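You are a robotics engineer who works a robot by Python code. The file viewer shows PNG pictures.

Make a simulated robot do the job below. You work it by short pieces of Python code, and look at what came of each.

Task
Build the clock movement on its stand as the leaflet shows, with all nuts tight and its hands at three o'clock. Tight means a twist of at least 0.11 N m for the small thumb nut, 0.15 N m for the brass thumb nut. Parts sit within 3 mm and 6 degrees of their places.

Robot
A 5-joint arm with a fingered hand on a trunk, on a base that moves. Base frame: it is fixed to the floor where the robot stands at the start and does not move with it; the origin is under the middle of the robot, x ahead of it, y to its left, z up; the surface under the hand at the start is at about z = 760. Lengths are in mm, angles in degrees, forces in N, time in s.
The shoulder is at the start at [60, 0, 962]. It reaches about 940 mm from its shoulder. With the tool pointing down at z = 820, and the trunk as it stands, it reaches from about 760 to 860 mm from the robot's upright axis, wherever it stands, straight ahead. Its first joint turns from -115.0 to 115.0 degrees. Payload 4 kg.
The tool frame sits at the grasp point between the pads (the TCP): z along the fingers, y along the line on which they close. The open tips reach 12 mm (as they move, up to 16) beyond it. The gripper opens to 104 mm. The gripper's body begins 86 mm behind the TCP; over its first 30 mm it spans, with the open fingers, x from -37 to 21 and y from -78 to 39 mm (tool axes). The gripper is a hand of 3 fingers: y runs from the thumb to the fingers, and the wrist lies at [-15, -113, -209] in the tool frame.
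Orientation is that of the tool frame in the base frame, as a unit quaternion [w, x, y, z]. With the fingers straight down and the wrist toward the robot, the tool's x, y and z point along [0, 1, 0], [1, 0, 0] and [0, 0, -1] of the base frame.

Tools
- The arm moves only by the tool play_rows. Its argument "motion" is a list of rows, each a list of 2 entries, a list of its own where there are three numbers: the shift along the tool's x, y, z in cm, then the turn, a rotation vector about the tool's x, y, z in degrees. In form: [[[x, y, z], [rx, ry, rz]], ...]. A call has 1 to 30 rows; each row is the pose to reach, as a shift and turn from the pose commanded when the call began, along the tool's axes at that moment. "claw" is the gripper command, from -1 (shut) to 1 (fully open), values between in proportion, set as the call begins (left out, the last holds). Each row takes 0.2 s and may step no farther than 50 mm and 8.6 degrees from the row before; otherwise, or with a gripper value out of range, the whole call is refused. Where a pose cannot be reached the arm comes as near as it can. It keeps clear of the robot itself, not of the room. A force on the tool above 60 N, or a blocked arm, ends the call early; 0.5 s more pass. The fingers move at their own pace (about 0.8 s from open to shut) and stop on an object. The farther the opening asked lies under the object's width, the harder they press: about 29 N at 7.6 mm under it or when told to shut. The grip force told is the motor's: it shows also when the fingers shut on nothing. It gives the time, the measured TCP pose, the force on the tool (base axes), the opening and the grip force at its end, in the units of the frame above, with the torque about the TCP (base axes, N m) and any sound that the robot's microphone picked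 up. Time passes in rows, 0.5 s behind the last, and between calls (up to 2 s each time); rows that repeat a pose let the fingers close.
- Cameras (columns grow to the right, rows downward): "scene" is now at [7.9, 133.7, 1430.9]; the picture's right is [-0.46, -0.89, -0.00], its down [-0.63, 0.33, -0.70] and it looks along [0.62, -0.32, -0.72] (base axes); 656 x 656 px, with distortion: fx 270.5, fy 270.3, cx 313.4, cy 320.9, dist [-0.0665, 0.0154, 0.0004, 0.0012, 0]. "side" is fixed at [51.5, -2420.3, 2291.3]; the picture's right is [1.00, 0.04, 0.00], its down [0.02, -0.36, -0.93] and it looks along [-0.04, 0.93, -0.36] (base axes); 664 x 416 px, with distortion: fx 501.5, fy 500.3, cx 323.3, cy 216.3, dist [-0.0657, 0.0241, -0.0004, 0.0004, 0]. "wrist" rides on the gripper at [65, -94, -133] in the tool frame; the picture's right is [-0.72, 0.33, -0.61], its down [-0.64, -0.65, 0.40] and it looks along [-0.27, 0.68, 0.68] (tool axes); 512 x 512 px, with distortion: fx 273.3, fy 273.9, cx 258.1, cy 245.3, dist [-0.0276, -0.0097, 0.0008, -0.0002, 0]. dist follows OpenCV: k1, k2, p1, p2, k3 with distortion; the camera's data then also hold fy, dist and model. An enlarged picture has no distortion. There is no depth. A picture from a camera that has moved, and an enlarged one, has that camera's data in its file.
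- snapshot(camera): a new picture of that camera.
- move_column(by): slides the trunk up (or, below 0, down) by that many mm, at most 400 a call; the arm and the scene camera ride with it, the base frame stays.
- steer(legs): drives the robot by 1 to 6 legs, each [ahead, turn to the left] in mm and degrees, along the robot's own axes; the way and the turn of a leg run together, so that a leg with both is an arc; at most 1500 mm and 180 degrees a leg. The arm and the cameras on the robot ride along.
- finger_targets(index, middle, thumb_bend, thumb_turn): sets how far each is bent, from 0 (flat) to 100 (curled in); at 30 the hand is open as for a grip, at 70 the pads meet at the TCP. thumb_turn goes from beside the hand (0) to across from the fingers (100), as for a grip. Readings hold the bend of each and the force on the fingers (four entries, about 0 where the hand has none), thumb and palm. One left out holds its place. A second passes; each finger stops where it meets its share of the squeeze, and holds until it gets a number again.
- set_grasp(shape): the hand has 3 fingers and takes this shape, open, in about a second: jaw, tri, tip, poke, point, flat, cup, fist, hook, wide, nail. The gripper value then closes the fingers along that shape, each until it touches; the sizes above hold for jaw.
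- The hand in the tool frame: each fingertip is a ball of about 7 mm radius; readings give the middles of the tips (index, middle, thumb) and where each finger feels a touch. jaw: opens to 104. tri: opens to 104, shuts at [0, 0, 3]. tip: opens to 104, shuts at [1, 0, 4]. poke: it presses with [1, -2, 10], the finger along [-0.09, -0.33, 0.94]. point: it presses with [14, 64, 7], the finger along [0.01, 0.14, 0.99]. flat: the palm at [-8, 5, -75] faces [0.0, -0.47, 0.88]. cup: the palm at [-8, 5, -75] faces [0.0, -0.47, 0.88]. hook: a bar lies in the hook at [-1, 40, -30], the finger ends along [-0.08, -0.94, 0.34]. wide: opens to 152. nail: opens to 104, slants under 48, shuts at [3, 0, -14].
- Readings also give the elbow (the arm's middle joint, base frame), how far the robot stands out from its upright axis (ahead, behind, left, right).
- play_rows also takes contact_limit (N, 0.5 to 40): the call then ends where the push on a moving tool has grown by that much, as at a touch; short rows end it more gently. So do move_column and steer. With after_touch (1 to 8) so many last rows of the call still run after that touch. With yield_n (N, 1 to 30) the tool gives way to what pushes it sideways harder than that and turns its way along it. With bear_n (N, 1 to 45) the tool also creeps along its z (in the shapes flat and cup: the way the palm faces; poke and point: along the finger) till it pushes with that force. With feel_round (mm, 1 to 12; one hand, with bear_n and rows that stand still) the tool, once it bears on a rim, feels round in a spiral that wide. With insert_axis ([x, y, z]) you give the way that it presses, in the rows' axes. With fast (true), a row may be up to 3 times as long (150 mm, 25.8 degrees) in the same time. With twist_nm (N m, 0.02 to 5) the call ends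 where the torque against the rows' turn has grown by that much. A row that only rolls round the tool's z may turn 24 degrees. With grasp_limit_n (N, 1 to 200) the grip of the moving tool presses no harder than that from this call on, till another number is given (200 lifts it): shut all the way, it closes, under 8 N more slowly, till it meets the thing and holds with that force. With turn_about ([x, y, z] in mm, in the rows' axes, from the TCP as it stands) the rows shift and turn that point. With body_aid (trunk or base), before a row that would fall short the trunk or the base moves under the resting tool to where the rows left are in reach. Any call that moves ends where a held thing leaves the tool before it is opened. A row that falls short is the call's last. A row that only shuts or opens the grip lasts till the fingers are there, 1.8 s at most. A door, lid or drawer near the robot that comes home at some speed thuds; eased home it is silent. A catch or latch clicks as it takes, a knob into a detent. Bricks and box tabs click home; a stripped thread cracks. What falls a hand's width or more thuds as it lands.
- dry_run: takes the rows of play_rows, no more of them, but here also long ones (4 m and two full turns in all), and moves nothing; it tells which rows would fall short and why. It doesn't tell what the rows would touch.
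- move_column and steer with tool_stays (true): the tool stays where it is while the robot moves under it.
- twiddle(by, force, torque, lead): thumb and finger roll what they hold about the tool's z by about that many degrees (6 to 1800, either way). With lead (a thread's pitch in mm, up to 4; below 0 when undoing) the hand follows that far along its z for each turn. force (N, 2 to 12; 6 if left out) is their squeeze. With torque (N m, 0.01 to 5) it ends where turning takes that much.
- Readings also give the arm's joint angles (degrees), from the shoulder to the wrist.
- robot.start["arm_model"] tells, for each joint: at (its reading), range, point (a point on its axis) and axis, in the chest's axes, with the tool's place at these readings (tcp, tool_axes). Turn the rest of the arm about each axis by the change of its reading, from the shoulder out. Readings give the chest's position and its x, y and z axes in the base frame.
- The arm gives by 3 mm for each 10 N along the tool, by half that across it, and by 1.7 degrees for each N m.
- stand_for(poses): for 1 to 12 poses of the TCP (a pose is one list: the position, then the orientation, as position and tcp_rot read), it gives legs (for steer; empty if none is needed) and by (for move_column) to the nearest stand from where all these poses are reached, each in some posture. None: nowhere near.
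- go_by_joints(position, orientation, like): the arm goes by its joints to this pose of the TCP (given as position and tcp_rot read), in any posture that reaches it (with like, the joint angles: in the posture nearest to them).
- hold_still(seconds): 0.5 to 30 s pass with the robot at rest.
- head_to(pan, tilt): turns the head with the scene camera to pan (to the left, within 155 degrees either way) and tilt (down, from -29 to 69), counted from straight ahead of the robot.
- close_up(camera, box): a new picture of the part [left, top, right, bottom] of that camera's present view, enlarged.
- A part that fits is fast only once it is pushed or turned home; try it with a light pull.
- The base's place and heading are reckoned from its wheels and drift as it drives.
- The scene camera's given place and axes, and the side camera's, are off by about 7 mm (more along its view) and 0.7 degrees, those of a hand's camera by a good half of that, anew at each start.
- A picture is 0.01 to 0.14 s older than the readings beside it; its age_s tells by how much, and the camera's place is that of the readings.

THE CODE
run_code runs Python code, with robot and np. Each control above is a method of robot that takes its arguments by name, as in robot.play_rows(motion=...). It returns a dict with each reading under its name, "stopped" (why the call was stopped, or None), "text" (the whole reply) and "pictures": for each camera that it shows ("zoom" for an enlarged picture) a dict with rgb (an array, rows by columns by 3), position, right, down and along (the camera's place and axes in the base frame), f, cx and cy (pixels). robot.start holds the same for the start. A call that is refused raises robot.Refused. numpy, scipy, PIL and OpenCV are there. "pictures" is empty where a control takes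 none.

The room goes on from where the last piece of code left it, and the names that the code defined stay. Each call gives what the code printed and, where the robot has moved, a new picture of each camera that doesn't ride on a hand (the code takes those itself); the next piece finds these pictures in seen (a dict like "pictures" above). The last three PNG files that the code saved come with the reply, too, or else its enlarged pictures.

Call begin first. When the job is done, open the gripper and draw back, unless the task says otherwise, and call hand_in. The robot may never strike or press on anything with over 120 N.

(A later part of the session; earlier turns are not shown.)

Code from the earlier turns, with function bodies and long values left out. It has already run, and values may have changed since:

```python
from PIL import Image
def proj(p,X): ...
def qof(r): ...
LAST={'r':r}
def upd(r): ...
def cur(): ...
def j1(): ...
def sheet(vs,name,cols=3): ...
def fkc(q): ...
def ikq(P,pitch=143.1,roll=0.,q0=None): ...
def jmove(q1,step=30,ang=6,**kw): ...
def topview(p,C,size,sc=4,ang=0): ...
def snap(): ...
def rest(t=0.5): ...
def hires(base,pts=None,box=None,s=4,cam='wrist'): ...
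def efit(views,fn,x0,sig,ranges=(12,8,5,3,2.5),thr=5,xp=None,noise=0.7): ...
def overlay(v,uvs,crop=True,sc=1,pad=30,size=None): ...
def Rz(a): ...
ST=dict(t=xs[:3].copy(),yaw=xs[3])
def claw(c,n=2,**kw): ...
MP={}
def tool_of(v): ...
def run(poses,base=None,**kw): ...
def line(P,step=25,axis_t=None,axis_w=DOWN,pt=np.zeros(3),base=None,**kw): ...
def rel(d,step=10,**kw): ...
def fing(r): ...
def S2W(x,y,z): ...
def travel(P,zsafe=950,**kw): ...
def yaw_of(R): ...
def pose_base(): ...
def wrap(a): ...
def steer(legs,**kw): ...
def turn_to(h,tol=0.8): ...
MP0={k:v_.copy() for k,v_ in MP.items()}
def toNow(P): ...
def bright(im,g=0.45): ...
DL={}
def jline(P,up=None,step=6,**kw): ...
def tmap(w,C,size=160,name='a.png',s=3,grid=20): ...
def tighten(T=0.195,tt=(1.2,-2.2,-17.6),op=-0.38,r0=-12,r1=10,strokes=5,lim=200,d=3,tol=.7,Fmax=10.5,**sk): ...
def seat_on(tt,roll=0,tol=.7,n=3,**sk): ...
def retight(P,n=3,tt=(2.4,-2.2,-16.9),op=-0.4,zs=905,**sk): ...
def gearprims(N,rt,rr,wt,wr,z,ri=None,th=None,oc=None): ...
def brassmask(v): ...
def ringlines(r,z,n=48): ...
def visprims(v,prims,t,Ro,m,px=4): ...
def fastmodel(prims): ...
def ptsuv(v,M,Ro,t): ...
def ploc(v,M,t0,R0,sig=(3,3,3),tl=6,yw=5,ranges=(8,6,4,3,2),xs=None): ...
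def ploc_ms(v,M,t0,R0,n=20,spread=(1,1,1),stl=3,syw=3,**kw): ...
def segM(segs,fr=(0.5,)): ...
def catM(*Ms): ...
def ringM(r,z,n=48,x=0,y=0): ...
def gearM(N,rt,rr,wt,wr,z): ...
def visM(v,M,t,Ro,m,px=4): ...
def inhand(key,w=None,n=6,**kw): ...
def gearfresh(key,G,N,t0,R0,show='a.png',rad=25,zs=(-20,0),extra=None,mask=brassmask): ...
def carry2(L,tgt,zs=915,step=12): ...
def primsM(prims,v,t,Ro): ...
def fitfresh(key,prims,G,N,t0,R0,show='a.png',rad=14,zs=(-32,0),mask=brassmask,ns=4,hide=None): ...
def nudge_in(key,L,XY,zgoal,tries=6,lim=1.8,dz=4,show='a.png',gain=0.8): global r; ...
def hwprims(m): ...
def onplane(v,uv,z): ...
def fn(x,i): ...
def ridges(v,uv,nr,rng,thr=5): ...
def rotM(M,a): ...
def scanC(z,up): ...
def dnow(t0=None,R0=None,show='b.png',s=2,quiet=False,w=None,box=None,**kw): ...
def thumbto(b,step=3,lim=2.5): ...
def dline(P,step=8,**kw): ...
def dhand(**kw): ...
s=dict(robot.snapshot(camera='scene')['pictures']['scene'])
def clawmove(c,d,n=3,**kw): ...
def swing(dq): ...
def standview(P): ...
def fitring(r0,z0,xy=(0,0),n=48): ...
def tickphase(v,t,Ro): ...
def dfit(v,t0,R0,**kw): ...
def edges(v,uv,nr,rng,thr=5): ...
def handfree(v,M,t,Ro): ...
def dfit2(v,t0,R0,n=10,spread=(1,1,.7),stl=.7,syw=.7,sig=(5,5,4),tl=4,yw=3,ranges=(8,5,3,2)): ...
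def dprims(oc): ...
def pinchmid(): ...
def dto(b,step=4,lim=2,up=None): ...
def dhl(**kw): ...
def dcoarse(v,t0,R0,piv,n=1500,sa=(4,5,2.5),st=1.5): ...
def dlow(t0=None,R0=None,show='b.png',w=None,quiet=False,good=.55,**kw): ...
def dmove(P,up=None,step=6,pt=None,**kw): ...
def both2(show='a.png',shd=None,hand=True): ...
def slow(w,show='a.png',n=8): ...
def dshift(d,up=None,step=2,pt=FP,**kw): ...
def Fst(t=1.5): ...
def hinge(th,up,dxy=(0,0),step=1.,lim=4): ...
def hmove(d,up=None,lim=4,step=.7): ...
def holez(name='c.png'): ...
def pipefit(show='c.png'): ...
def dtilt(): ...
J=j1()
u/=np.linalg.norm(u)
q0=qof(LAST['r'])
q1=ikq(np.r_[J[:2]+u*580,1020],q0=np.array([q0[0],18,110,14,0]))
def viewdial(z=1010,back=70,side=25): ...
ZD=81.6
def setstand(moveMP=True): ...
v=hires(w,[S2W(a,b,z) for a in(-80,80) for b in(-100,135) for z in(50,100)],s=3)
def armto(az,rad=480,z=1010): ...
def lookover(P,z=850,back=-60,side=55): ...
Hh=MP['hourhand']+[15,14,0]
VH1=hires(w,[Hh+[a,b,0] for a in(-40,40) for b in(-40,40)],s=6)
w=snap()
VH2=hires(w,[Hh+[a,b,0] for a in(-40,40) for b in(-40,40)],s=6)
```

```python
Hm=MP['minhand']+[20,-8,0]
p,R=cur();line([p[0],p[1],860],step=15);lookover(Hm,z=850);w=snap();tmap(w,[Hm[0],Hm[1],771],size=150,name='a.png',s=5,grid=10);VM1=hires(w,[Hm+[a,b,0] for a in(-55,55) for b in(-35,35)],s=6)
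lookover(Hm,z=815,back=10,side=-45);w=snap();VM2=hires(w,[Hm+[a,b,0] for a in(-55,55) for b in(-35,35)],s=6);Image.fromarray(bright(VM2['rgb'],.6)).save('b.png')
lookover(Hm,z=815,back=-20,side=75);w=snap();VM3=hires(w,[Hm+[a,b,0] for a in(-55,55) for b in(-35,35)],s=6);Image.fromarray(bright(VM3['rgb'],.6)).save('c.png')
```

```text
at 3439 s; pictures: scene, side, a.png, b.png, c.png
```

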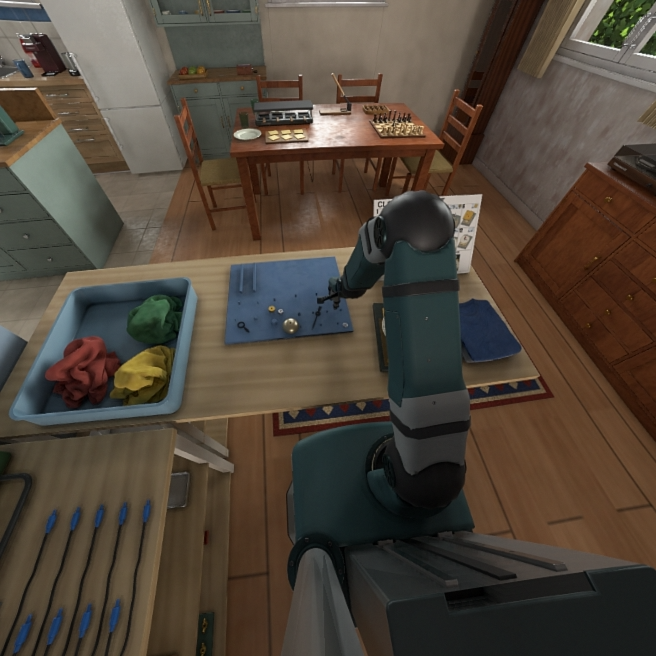

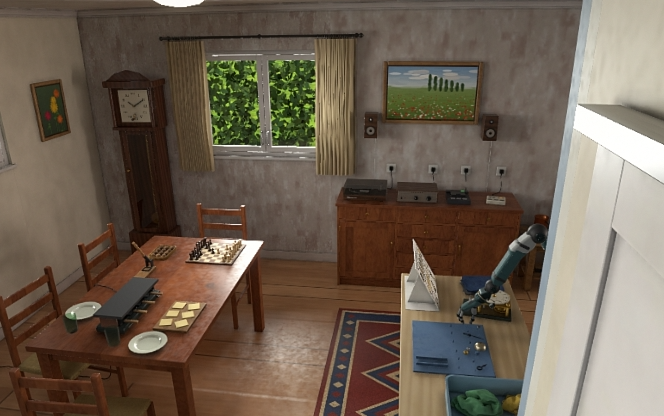

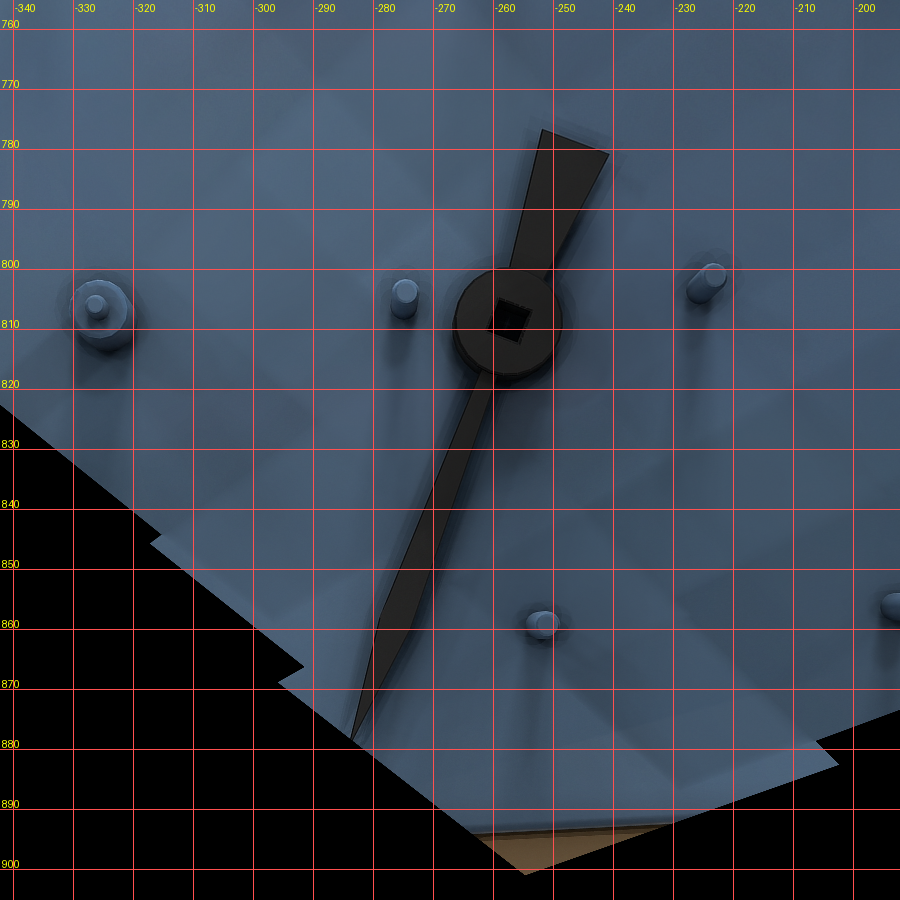

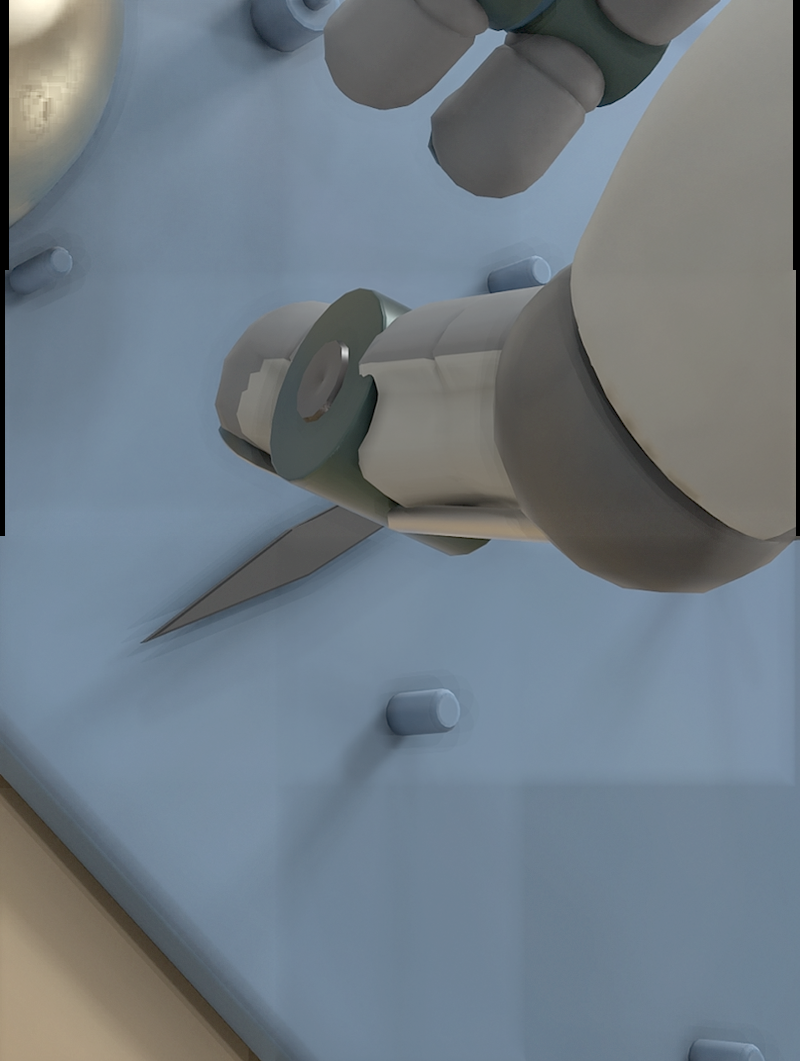

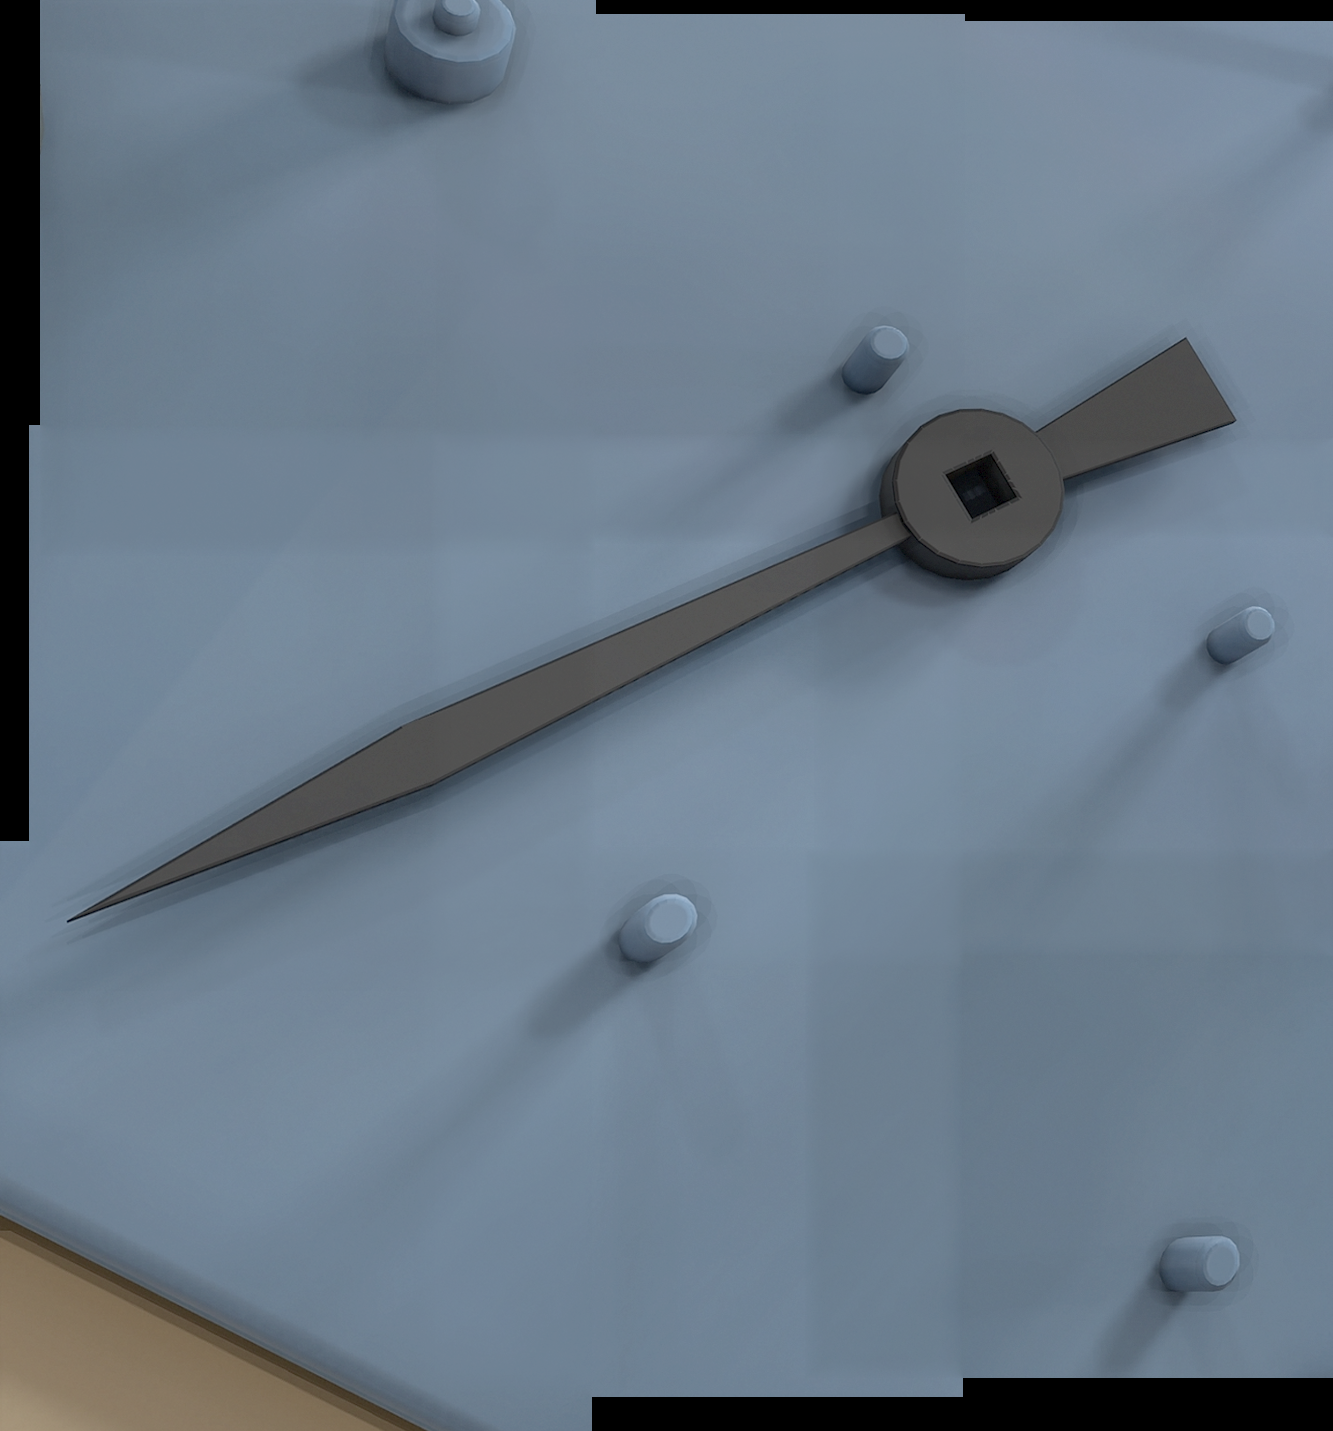

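```python
def polyM(pts,z,per=2.5,skip=()):
    Ms=[]
    for i,(a,b) in enumerate(zip(pts,pts[1:])):
        if i in skip: continue
        n=max(2,int(np.hypot(b[0]-a[0],b[1]-a[1])/per));Ms.append(segM([((*a,z),(*b,z))],fr=np.linspace(.12,.88,n)))
    return catM(*Ms)
HD={'hourhand':dict(R=13.,ri=9.5,h=5.5,zb=-1.8,th=1.,pts=[(13,1.6),(35.4,4.9),(50.4,0),(35.4,-4.9),(13,-1.6)],skip=()),
    'minhand':dict(R=9.,sq=2.75,h=5.5,zb=-1.,th=1.,pts=[(9.3,1.35),(53.8,2.9),(74.8,0),(53.8,-2.9),(9.3,-1.35),(-8.6,-3.15),(-31.9,-5.95),(-31.9,5.95),(-8.6,3.15)],skip=(4,))}
def handM(key,v,t,Ro,d=None):
    d=HD[key] if d is None else d;oc=Ro.T@(v['position']-t);R_=d['R']
    pr=[('far',0,0,-.3,R_-.1,22,88),('near',0,0,-d['h']+.3,R_-.1,18,75),('cyl',0,0,R_,-d['h']+1,-1,2)]
    if 'ri' in d: pr+=[('near',0,0,-.3,d['ri'],16,75),('far',0,0,-d['h']+.3,d['ri'],12,50)]
    M=primsM(pr,v,t,Ro);k=~((M[0][:,0]>R_*.8)&(np.abs(M[0][:,1])<4.5)&(np.hypot(*M[0][:,:2].T)>R_-.5))
    if key=='minhand': k&=~((M[0][:,0]<-R_*.6)&(np.abs(M[0][:,1])<5.5))
    M=(M[0][k],M[1][k]);B=polyM(d['pts'],d['zb'],skip=d['skip'])
    # silhouette of the blade: the lower edge where the side faces the camera
    c=np.where(B[0][:,0:1]>0,np.c_[np.clip(B[0][:,0],12,d['pts'][1][0]),np.zeros(len(B[0]))],np.c_[np.clip(B[0][:,0],-26,-9),np.zeros(len(B[0]))]);nr=np.c_[B[1][:,1],-B[1][:,0]];nr*=np.sign(((B[0][:,:2]-c)*nr).sum(1))[:,None]
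    B[0][((oc[:2]-B[0][:,:2])*nr).sum(1)>0,2]-=d['th'];M=catM(M,B)
    if 'sq' in d: s=d['sq'];M=catM(M,polyM([(s,s),(s,-s),(-s,-s),(-s,s),(s,s)],-.4,per=1.5))
    return M
def gam(v,g=.6):
    u=dict(v);u.pop('_f',None);u['rgb']=bright(v['rgb'],g);return u
def hfit(key,v,t0,R0,n=12,spread=(1.5,1.5,.3),stl=0,syw=2,sig=(4,4,1),tl=.05,yw=6,vis=None,ranges=(12,8,5,3,2)):
    M=handM(key,v,t0,R0);M=M if vis is None else vis(v,M,t0,R0)
    t,Ro,info=ploc_ms(v,M,t0,R0,n=n,spread=spread,stl=stl,syw=syw,sig=sig,tl=tl,yw=yw,ranges=ranges)[0]
    M=handM(key,v,t,Ro);M=M if vis is None else vis(v,M,t,Ro)
    return ploc_ms(v,M,t,Ro,n=3,spread=(.3,.3,.2),stl=stl*.4,syw=.4,sig=sig,tl=tl,yw=yw,ranges=(5,3,2))[0]
def dimfit(key,views,t0,y0):
    views=[gam(v) for v in views];x0=np.r_[np.tile(t0,len(views)),y0,HD[key]['h'],HD[key]['zb'],HD[key]['R'],1.];n=3*len(views)
    T=[hfit(key,v,t0,Rz(y0),n=20)[0] for v in views];x0[:n]=np.ravel(T)
    def fn(x,i):
        d=dict(HD[key],h=x[n+1],zb=x[n+2],R=x[n+3],pts=[(a*x[n+4],b*x[n+4]) for a,b in HD[key]['pts']]);M0=handM(key,views[i],T[i],Rz(y0))
        P=M0[0].copy();rr=np.hypot(*P[:,:2].T);D=HD[key];hub=(rr<D['R']+.05)&(rr>D['R']-.5)&((np.abs(P[:,2]+.3)<1e-6)|(np.abs(P[:,2]+D['h']-.3)<1e-6));bl=(np.abs(P[:,2]-D['zb'])<1e-6)|(np.abs(P[:,2]-D['zb']+D['th'])<1e-6);bl&=rr>D['R']+.05
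        P[np.abs(P[:,2]+D['h']-.3)<1e-6,2]+=D['h']-x[n+1];P[bl,2]+=x[n+2]-D['zb'];P[hub,:2]*=x[n+3]/D['R'];P[bl,:2]*=x[n+4]
        return ptsuv(views[i],(P,M0[1]),Rz(x[n]),x[3*i:3*i+3])
    x,info=efit(views,fn,x0,np.r_[np.tile([2,2,.5],len(views)),2,1.5,1.5,.3,.02],ranges=(8,5,3,2));print(key,x.round(2),info['inl'],info['med'])
    return x,[overlay(v,fn(x,i)[0],size=700) for i,v in enumerate(views)]
xh,I1=dimfit('hourhand',[VH1,VH2],np.array([839.6,-530.5,772]),42.9);xm,I2=dimfit('minhand',[VM1,VM3],np.array([808.6,-257.5,772]),-20.5)
sheet(I1+I2,'a.png',2)
```

```text
hourhand [ 839.89 -530.42  773.09  840.56 -530.78  772.51   42.98    4.97   -0.87   13.03    1.  ] 0.63 0.4
minhand [ 809.19 -257.79  773.74  808.78 -258.35  772.87  -20.51    5.88   -1.15    9.      1.  ] 0.8 0.42
at 3439 s; pictures: a.png
```

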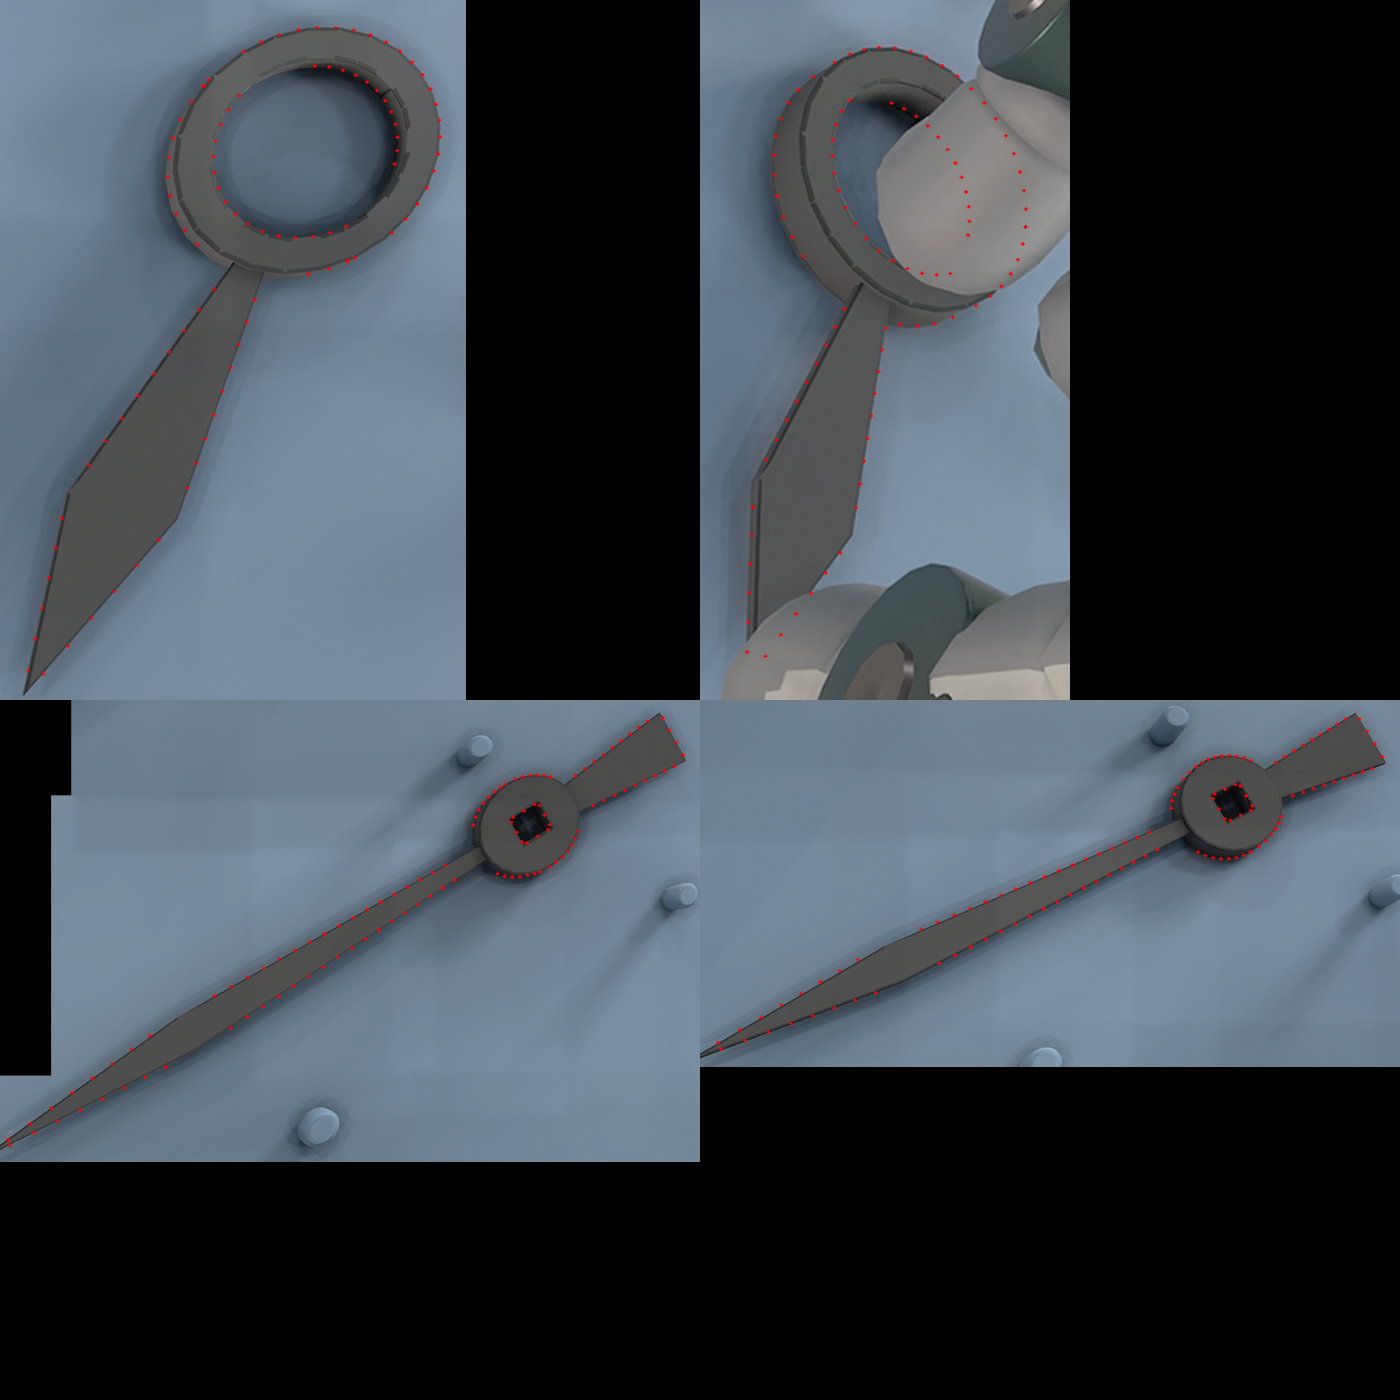

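```python
HD['hourhand'].update(h=5.,zb=-.9);HD['minhand'].update(h=5.9,zb=-1.15)
HP={'hourhand':[np.array([840.2,-530.6,772.8]),Rz(43.)],'minhand':[np.array([809,-258,773.4]),Rz(-20.5)]}
p,R=cur();line([p[0],p[1],870],step=15);line([860,-520,860],step=25)
r=upd(robot.set_grasp(shape='poke'));r=rest(1);fing(r);print(r['bend'])
Image.fromarray(snap()['rgb']).resize((900,900)).save('a.png')
```

```text
  w 0.4 gf 0.0 ff [0.1, 0.0, 0.0, 0.1, 0.1, 0.0] tips [[2.0, 1.3, 2.6], [-9.3, -3.5, -46.6], [6.0, -2.2, -41.0]] F [0.2, -0.2, 0.4] M [0.0, 0.0, -0.02] []
[71.0, 93.0, 100.0, 100.0]
at 3446 s; pictures: scene, side, a.png
```

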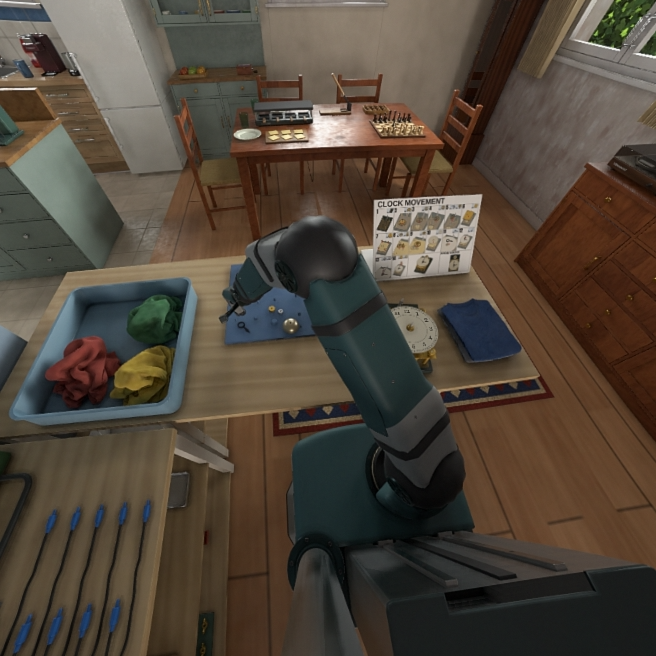

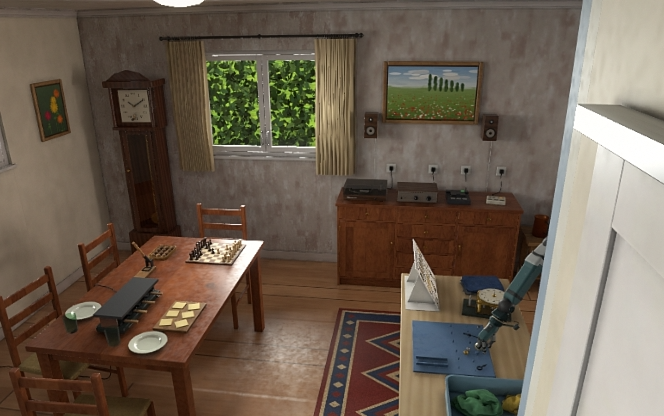

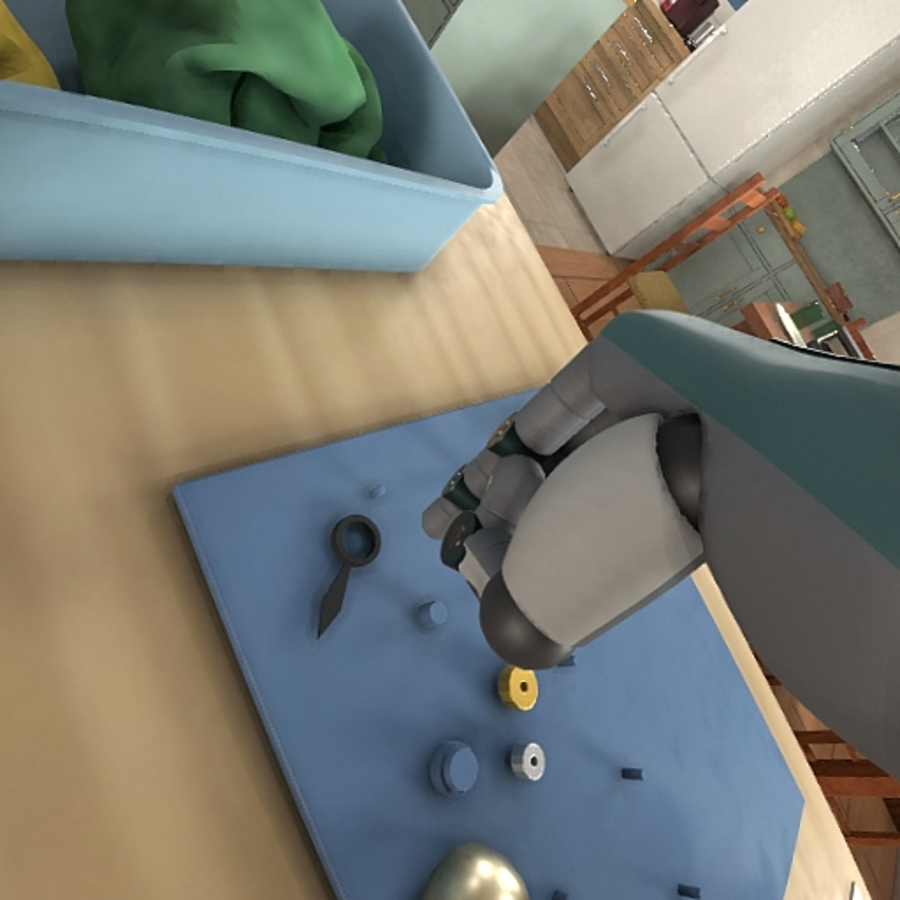

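```python
import inspect
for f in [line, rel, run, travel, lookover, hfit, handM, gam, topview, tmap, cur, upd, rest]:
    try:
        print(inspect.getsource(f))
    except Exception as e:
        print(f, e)
print(HD); print(HP)
```

```text
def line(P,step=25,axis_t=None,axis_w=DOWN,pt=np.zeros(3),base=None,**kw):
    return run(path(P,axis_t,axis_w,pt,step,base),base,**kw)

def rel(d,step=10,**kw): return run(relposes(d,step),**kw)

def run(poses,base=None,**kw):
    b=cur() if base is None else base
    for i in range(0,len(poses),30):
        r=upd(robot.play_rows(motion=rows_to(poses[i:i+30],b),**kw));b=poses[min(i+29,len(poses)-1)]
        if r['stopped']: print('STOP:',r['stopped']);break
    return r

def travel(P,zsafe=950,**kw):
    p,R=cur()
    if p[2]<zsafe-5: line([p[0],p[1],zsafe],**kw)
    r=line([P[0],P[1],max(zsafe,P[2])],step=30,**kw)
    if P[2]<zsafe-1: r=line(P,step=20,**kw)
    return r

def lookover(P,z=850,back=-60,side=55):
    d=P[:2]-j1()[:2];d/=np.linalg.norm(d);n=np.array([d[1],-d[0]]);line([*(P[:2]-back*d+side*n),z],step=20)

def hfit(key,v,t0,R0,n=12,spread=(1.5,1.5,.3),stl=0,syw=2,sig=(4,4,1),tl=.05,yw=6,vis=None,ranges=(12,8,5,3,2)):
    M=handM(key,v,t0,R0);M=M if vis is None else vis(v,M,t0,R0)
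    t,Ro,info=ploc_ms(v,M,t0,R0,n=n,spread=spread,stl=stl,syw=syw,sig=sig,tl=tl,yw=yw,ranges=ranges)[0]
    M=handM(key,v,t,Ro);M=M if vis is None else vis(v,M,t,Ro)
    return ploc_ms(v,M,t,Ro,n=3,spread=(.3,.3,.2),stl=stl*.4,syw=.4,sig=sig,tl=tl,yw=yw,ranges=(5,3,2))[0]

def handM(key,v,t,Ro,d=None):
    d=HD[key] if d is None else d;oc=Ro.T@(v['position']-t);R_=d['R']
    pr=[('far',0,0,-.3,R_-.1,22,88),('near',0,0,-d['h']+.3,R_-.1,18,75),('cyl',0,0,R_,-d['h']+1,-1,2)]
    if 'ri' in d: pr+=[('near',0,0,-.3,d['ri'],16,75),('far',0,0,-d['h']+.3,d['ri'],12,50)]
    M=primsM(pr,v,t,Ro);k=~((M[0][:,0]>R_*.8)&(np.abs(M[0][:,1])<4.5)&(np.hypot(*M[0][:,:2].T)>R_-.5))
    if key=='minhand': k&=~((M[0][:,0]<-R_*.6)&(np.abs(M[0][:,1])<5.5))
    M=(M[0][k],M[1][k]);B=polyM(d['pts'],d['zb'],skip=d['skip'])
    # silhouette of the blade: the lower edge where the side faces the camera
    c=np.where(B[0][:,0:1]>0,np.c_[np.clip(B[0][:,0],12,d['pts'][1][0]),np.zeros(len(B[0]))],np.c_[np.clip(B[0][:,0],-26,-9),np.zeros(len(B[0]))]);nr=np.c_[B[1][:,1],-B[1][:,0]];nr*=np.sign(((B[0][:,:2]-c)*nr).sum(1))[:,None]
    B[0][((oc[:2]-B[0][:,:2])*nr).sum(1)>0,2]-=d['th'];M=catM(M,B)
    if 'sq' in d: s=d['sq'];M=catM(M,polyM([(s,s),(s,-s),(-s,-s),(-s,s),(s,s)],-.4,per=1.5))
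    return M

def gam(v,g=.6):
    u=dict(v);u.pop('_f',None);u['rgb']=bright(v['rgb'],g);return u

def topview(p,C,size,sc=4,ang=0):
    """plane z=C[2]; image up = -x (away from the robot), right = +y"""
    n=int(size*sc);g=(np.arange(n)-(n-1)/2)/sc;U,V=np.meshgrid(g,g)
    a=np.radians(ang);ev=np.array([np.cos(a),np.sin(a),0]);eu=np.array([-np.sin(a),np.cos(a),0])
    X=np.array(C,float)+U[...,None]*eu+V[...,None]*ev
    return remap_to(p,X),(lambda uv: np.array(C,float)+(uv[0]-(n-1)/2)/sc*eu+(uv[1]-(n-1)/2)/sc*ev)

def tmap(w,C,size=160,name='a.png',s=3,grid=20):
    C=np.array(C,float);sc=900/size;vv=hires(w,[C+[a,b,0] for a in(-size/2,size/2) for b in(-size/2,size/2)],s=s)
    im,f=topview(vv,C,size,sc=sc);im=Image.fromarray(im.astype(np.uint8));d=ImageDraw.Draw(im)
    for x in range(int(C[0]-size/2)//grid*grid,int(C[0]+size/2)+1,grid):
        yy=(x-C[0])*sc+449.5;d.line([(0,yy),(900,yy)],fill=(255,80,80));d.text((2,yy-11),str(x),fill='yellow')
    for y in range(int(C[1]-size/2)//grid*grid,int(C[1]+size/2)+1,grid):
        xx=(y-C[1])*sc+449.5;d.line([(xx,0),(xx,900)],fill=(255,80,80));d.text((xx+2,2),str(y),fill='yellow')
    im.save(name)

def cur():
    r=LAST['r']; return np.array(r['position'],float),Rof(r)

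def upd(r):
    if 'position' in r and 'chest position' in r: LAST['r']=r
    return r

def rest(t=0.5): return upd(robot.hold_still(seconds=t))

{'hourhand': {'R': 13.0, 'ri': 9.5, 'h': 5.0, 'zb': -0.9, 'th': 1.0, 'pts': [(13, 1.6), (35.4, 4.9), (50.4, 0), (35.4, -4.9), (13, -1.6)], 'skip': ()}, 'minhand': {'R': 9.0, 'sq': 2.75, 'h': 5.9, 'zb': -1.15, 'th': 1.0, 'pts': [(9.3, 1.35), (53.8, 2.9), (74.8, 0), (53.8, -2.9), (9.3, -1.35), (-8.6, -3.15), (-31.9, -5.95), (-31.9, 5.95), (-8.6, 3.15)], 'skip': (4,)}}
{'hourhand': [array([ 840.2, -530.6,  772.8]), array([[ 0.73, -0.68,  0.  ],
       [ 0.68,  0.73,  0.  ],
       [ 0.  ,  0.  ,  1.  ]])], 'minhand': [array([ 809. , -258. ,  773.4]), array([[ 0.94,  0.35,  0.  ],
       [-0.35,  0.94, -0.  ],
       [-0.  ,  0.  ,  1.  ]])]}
at 3446 s; pictures: none, as the robot has not moved
```

```python
r=rest();print(r['text'])
w=snap('wrist');Image.fromarray(w['rgb']).resize((900,900)).save('w.png')
tmap(w,[840,-520,768],size=200,name='a.png')
s=snap('scene');Image.fromarray(s['rgb']).resize((984,984)).save('s.png')
```

```text
clock: 3447.0
position: [856.9, -517.2, 858.0]
tcp_rot: [0.001, 0.889, -0.457, -0.001]
ft_force: [0.2, 0.2, 0.2]
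mean force: [-0.32, 0.14, 0.36]
moment: [0.01, 0.0, 0.0]
grip_width: 0.4
grip_force: 0.0
shape: poke
bend: [71.0, 93.0, 100.0, 100.0]
finger forces: [0.1, 0.0, 0.0, 0.0, 0.1, 0.1]
fingertips: [[2.0, 1.3, 2.6], [-9.3, -3.5, -46.6], [6.0, -2.2, -41.0]]
joint angles: [-34.6, 42.0, 0.0, 100.9, 0.0, 0.1, 0.1]
elbow: [1136.3, -299.3, 1326.4]
trunk travel left (down, up): [-614.0, 376.0]
robot x, y, heading: [1403.0, -146.5, -179.0]
stands out: [602.0, 286.0, 400.0, 326.0]
chest position: [1403.8, -146.9, 1100.7]
chest axes: [[-0.9998, -0.0192, 0.0], [0.0192, -0.9998, -0.0002], [0.0, -0.0002, 1.0]]
head pan, tilt: [-4.9, 55.1]
Traceback (most recent call last):
  File "code342", line 2, in <module>
    w=snap('wrist');Image.fromarray(w['rgb']).resize((900,900)).save('w.png')
TypeError: snap() takes 0 positional arguments but 1 was given
at 3447 s; pictures: scene, side
```

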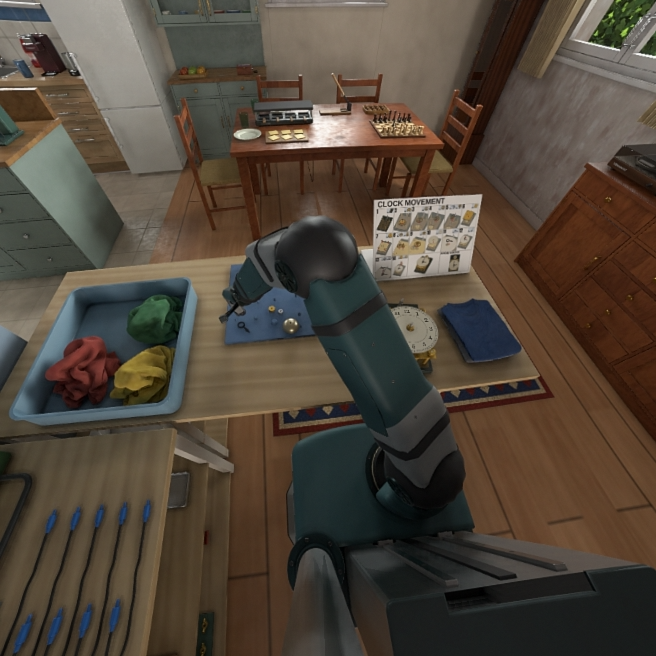

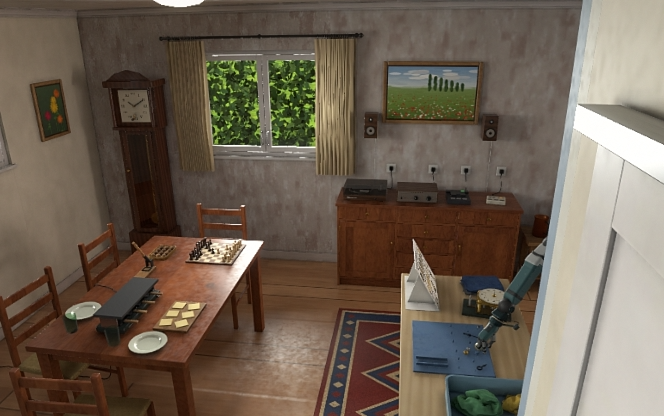

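```python
w=snap();Image.fromarray(w['rgb']).resize((900,900)).save('w.png')
tmap(w,[840,-520,768],size=200,name='a.png')
```

```text
at 3447 s; pictures: w.png, a.png
```

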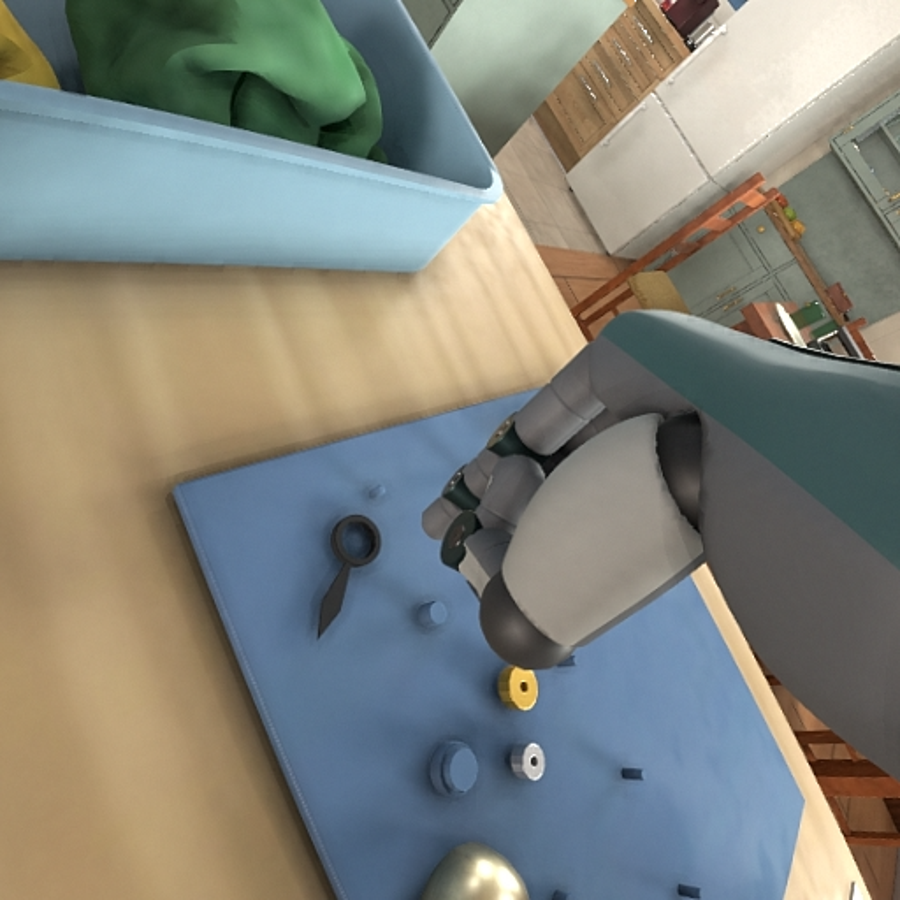

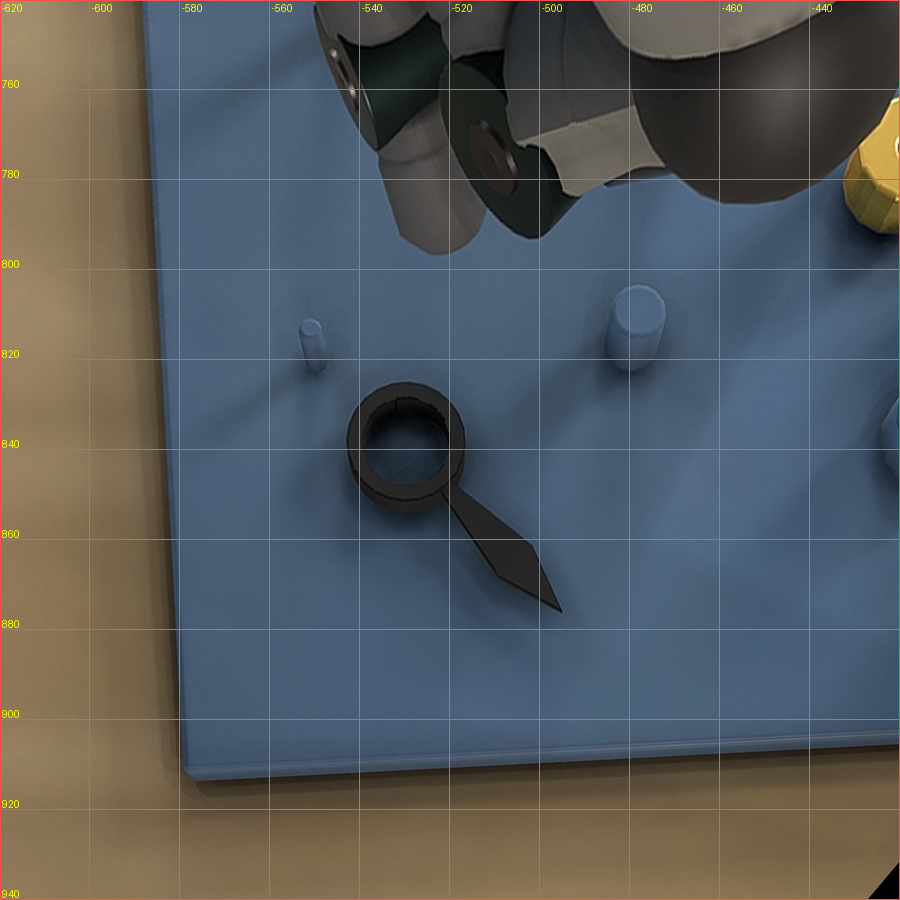

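```python
def hlook(key,show='b.png',s=3,w=None,**kw):
    t0,R0=HP[key];w=snap() if w is None else w;d=HD[key]
    pts=[t0+R0@[a,b,0] for a,b in d['pts']]+[t0+[a,b,0] for a in(-22,22) for b in(-22,22)]
    pts=pts+[q+[a,b,0] for q in pts[:5] for a,b in((10,10),(-10,-10),(10,-10),(-10,10))]
    v=hires(w,pts,s=s);v=gam(v)
    t,Ro,info=hfit(key,v,t0,R0,**kw)
    print(key,t.round(1),'yaw %.1f'%yaw_of(Ro),'tilt',np.degrees(np.arcsin(Ro[:2,2])).round(1),info['score'])
    if show: Image.fromarray(overlay(v,info['uv'],size=700,pad=60)).save(show)
    if info['score']>.35: HP[key]=[t,Ro]
    return info['score']
hlook('hourhand',w=w,n=20,spread=(2,2,.2),sig=(5,5,.5))
TIPP=np.array(LAST['r']['fingertips'][0])
line([872,-552,790],pt=TIPP,step=15,contact_limit=3)
r=line([872,-552,772],pt=TIPP,step=1.0,contact_limit=1.5);p,R=cur();print((p+R@np.array(r['fingertips'][0])).round(1),r['ft_force'],r['stopped'])
rel([0,0,15],step=5)
```

```text
hourhand [ 840.6 -529.5  772.5] yaw 42.9 tilt [-0. -0.] 0.751
STOP: stopped in row 18: the force on the tool changed by as much as was asked; the commanded pose now lies on the row's line, as far along as the tool got
[ 876.  -550.8  776.5] [-0.4, -0.1, 1.4] stopped in row 18: the force on the tool changed by as much as was asked; the commanded pose now lies on the row's line, as far along as the tool got
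at 3456 s; pictures: scene, side, b.png
```

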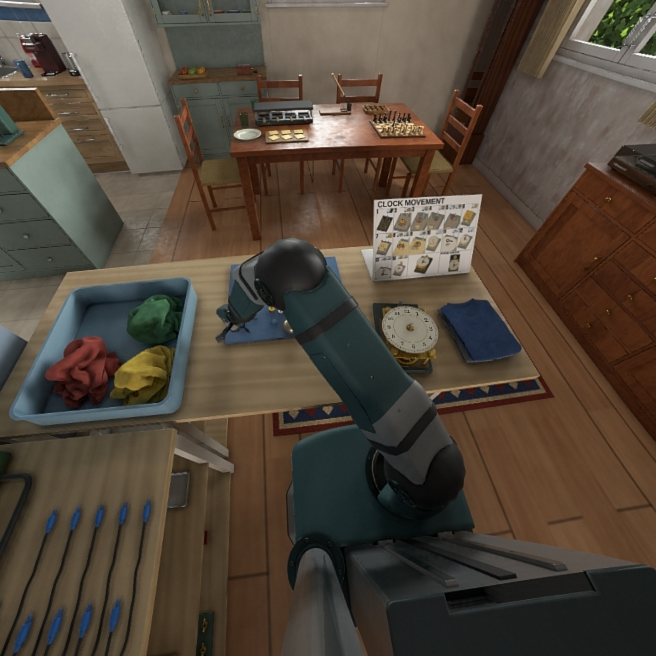

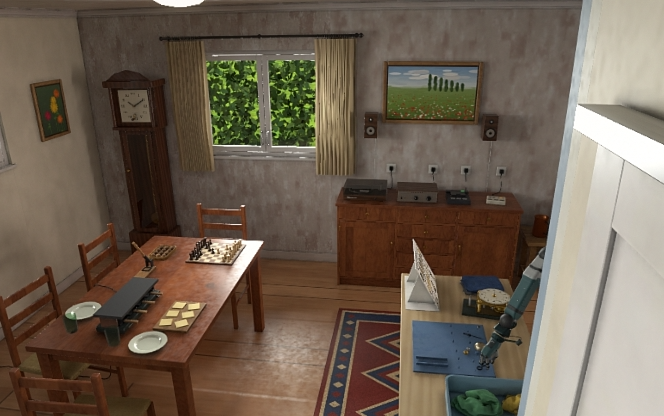

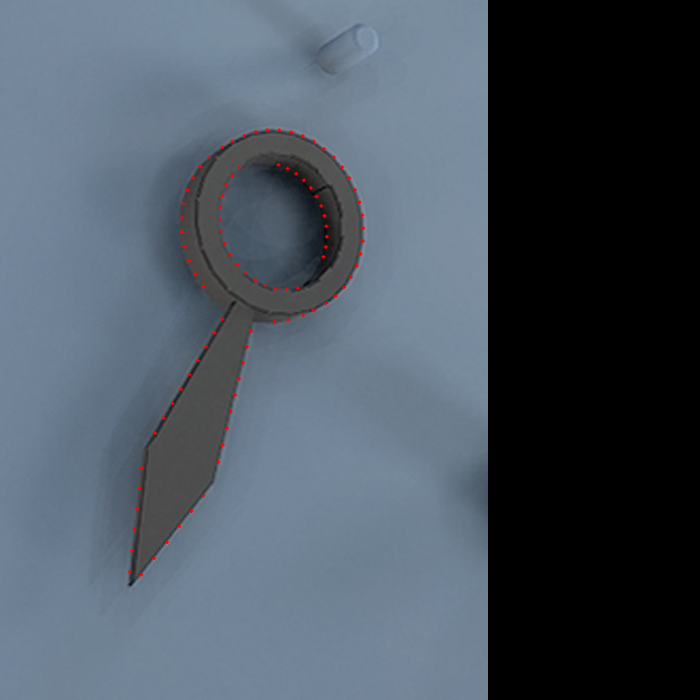

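```python
fing(LAST['r']);TIPP=np.array(LAST['r']['fingertips'][0])
t,Ro=HP['hourhand']
line([t[0],t[1],790],pt=TIPP,step=8,contact_limit=3);fing(LAST['r'])
w=snap();hlook('hourhand',w=w,sig=(3,3,.5))
p,R=tool_of(w);T=p+R@np.array(LAST['r']['fingertips'][0]);print(T.round(1))
v=hires(w,[T+[a,b,c] for a in(-25,25) for b in(-25,25) for c in(-22,15)],s=3)
d=T-v['position'];d/=np.linalg.norm(d);e1=np.cross(d,[0,0,1]);e1/=np.linalg.norm(e1);e2=np.cross(d,e1)
Image.fromarray(overlay(gam(v),proj(v,[T+7*(e1*np.cos(a)+e2*np.sin(a)) for a in np.arange(0,6.28,.2)]),size=700,pad=150)).save('a.png')
```

```text
w 0.4 gf 0.1 ff [0.0, 0.1, 0.0, 0.0, 0.0, 0.0] tips [[2.3, -1.5, 3.4], [-9.3, -3.5, -46.6], [6.0, -2.2, -41.0]] F [0.5, -0.5, 0.3] M [-0.03, -0.02, 0.03] []
  w 0.4 gf 0.1 ff [0.0, 0.0, 0.0, 0.0, 0.0, 0.0] tips [[2.3, -1.5, 3.4], [-9.3, -3.5, -46.6], [6.0, -2.2, -41.0]] F [0.3, -0.6, -0.2] M [0.01, 0.01, 0.02] []
hourhand [ 839.7 -530.4  773.3] yaw 42.7 tilt [-0. -0.] 0.515
[ 842.8 -529.5  791.5]
at 3458 s; pictures: scene, side, b.png, a.png
```

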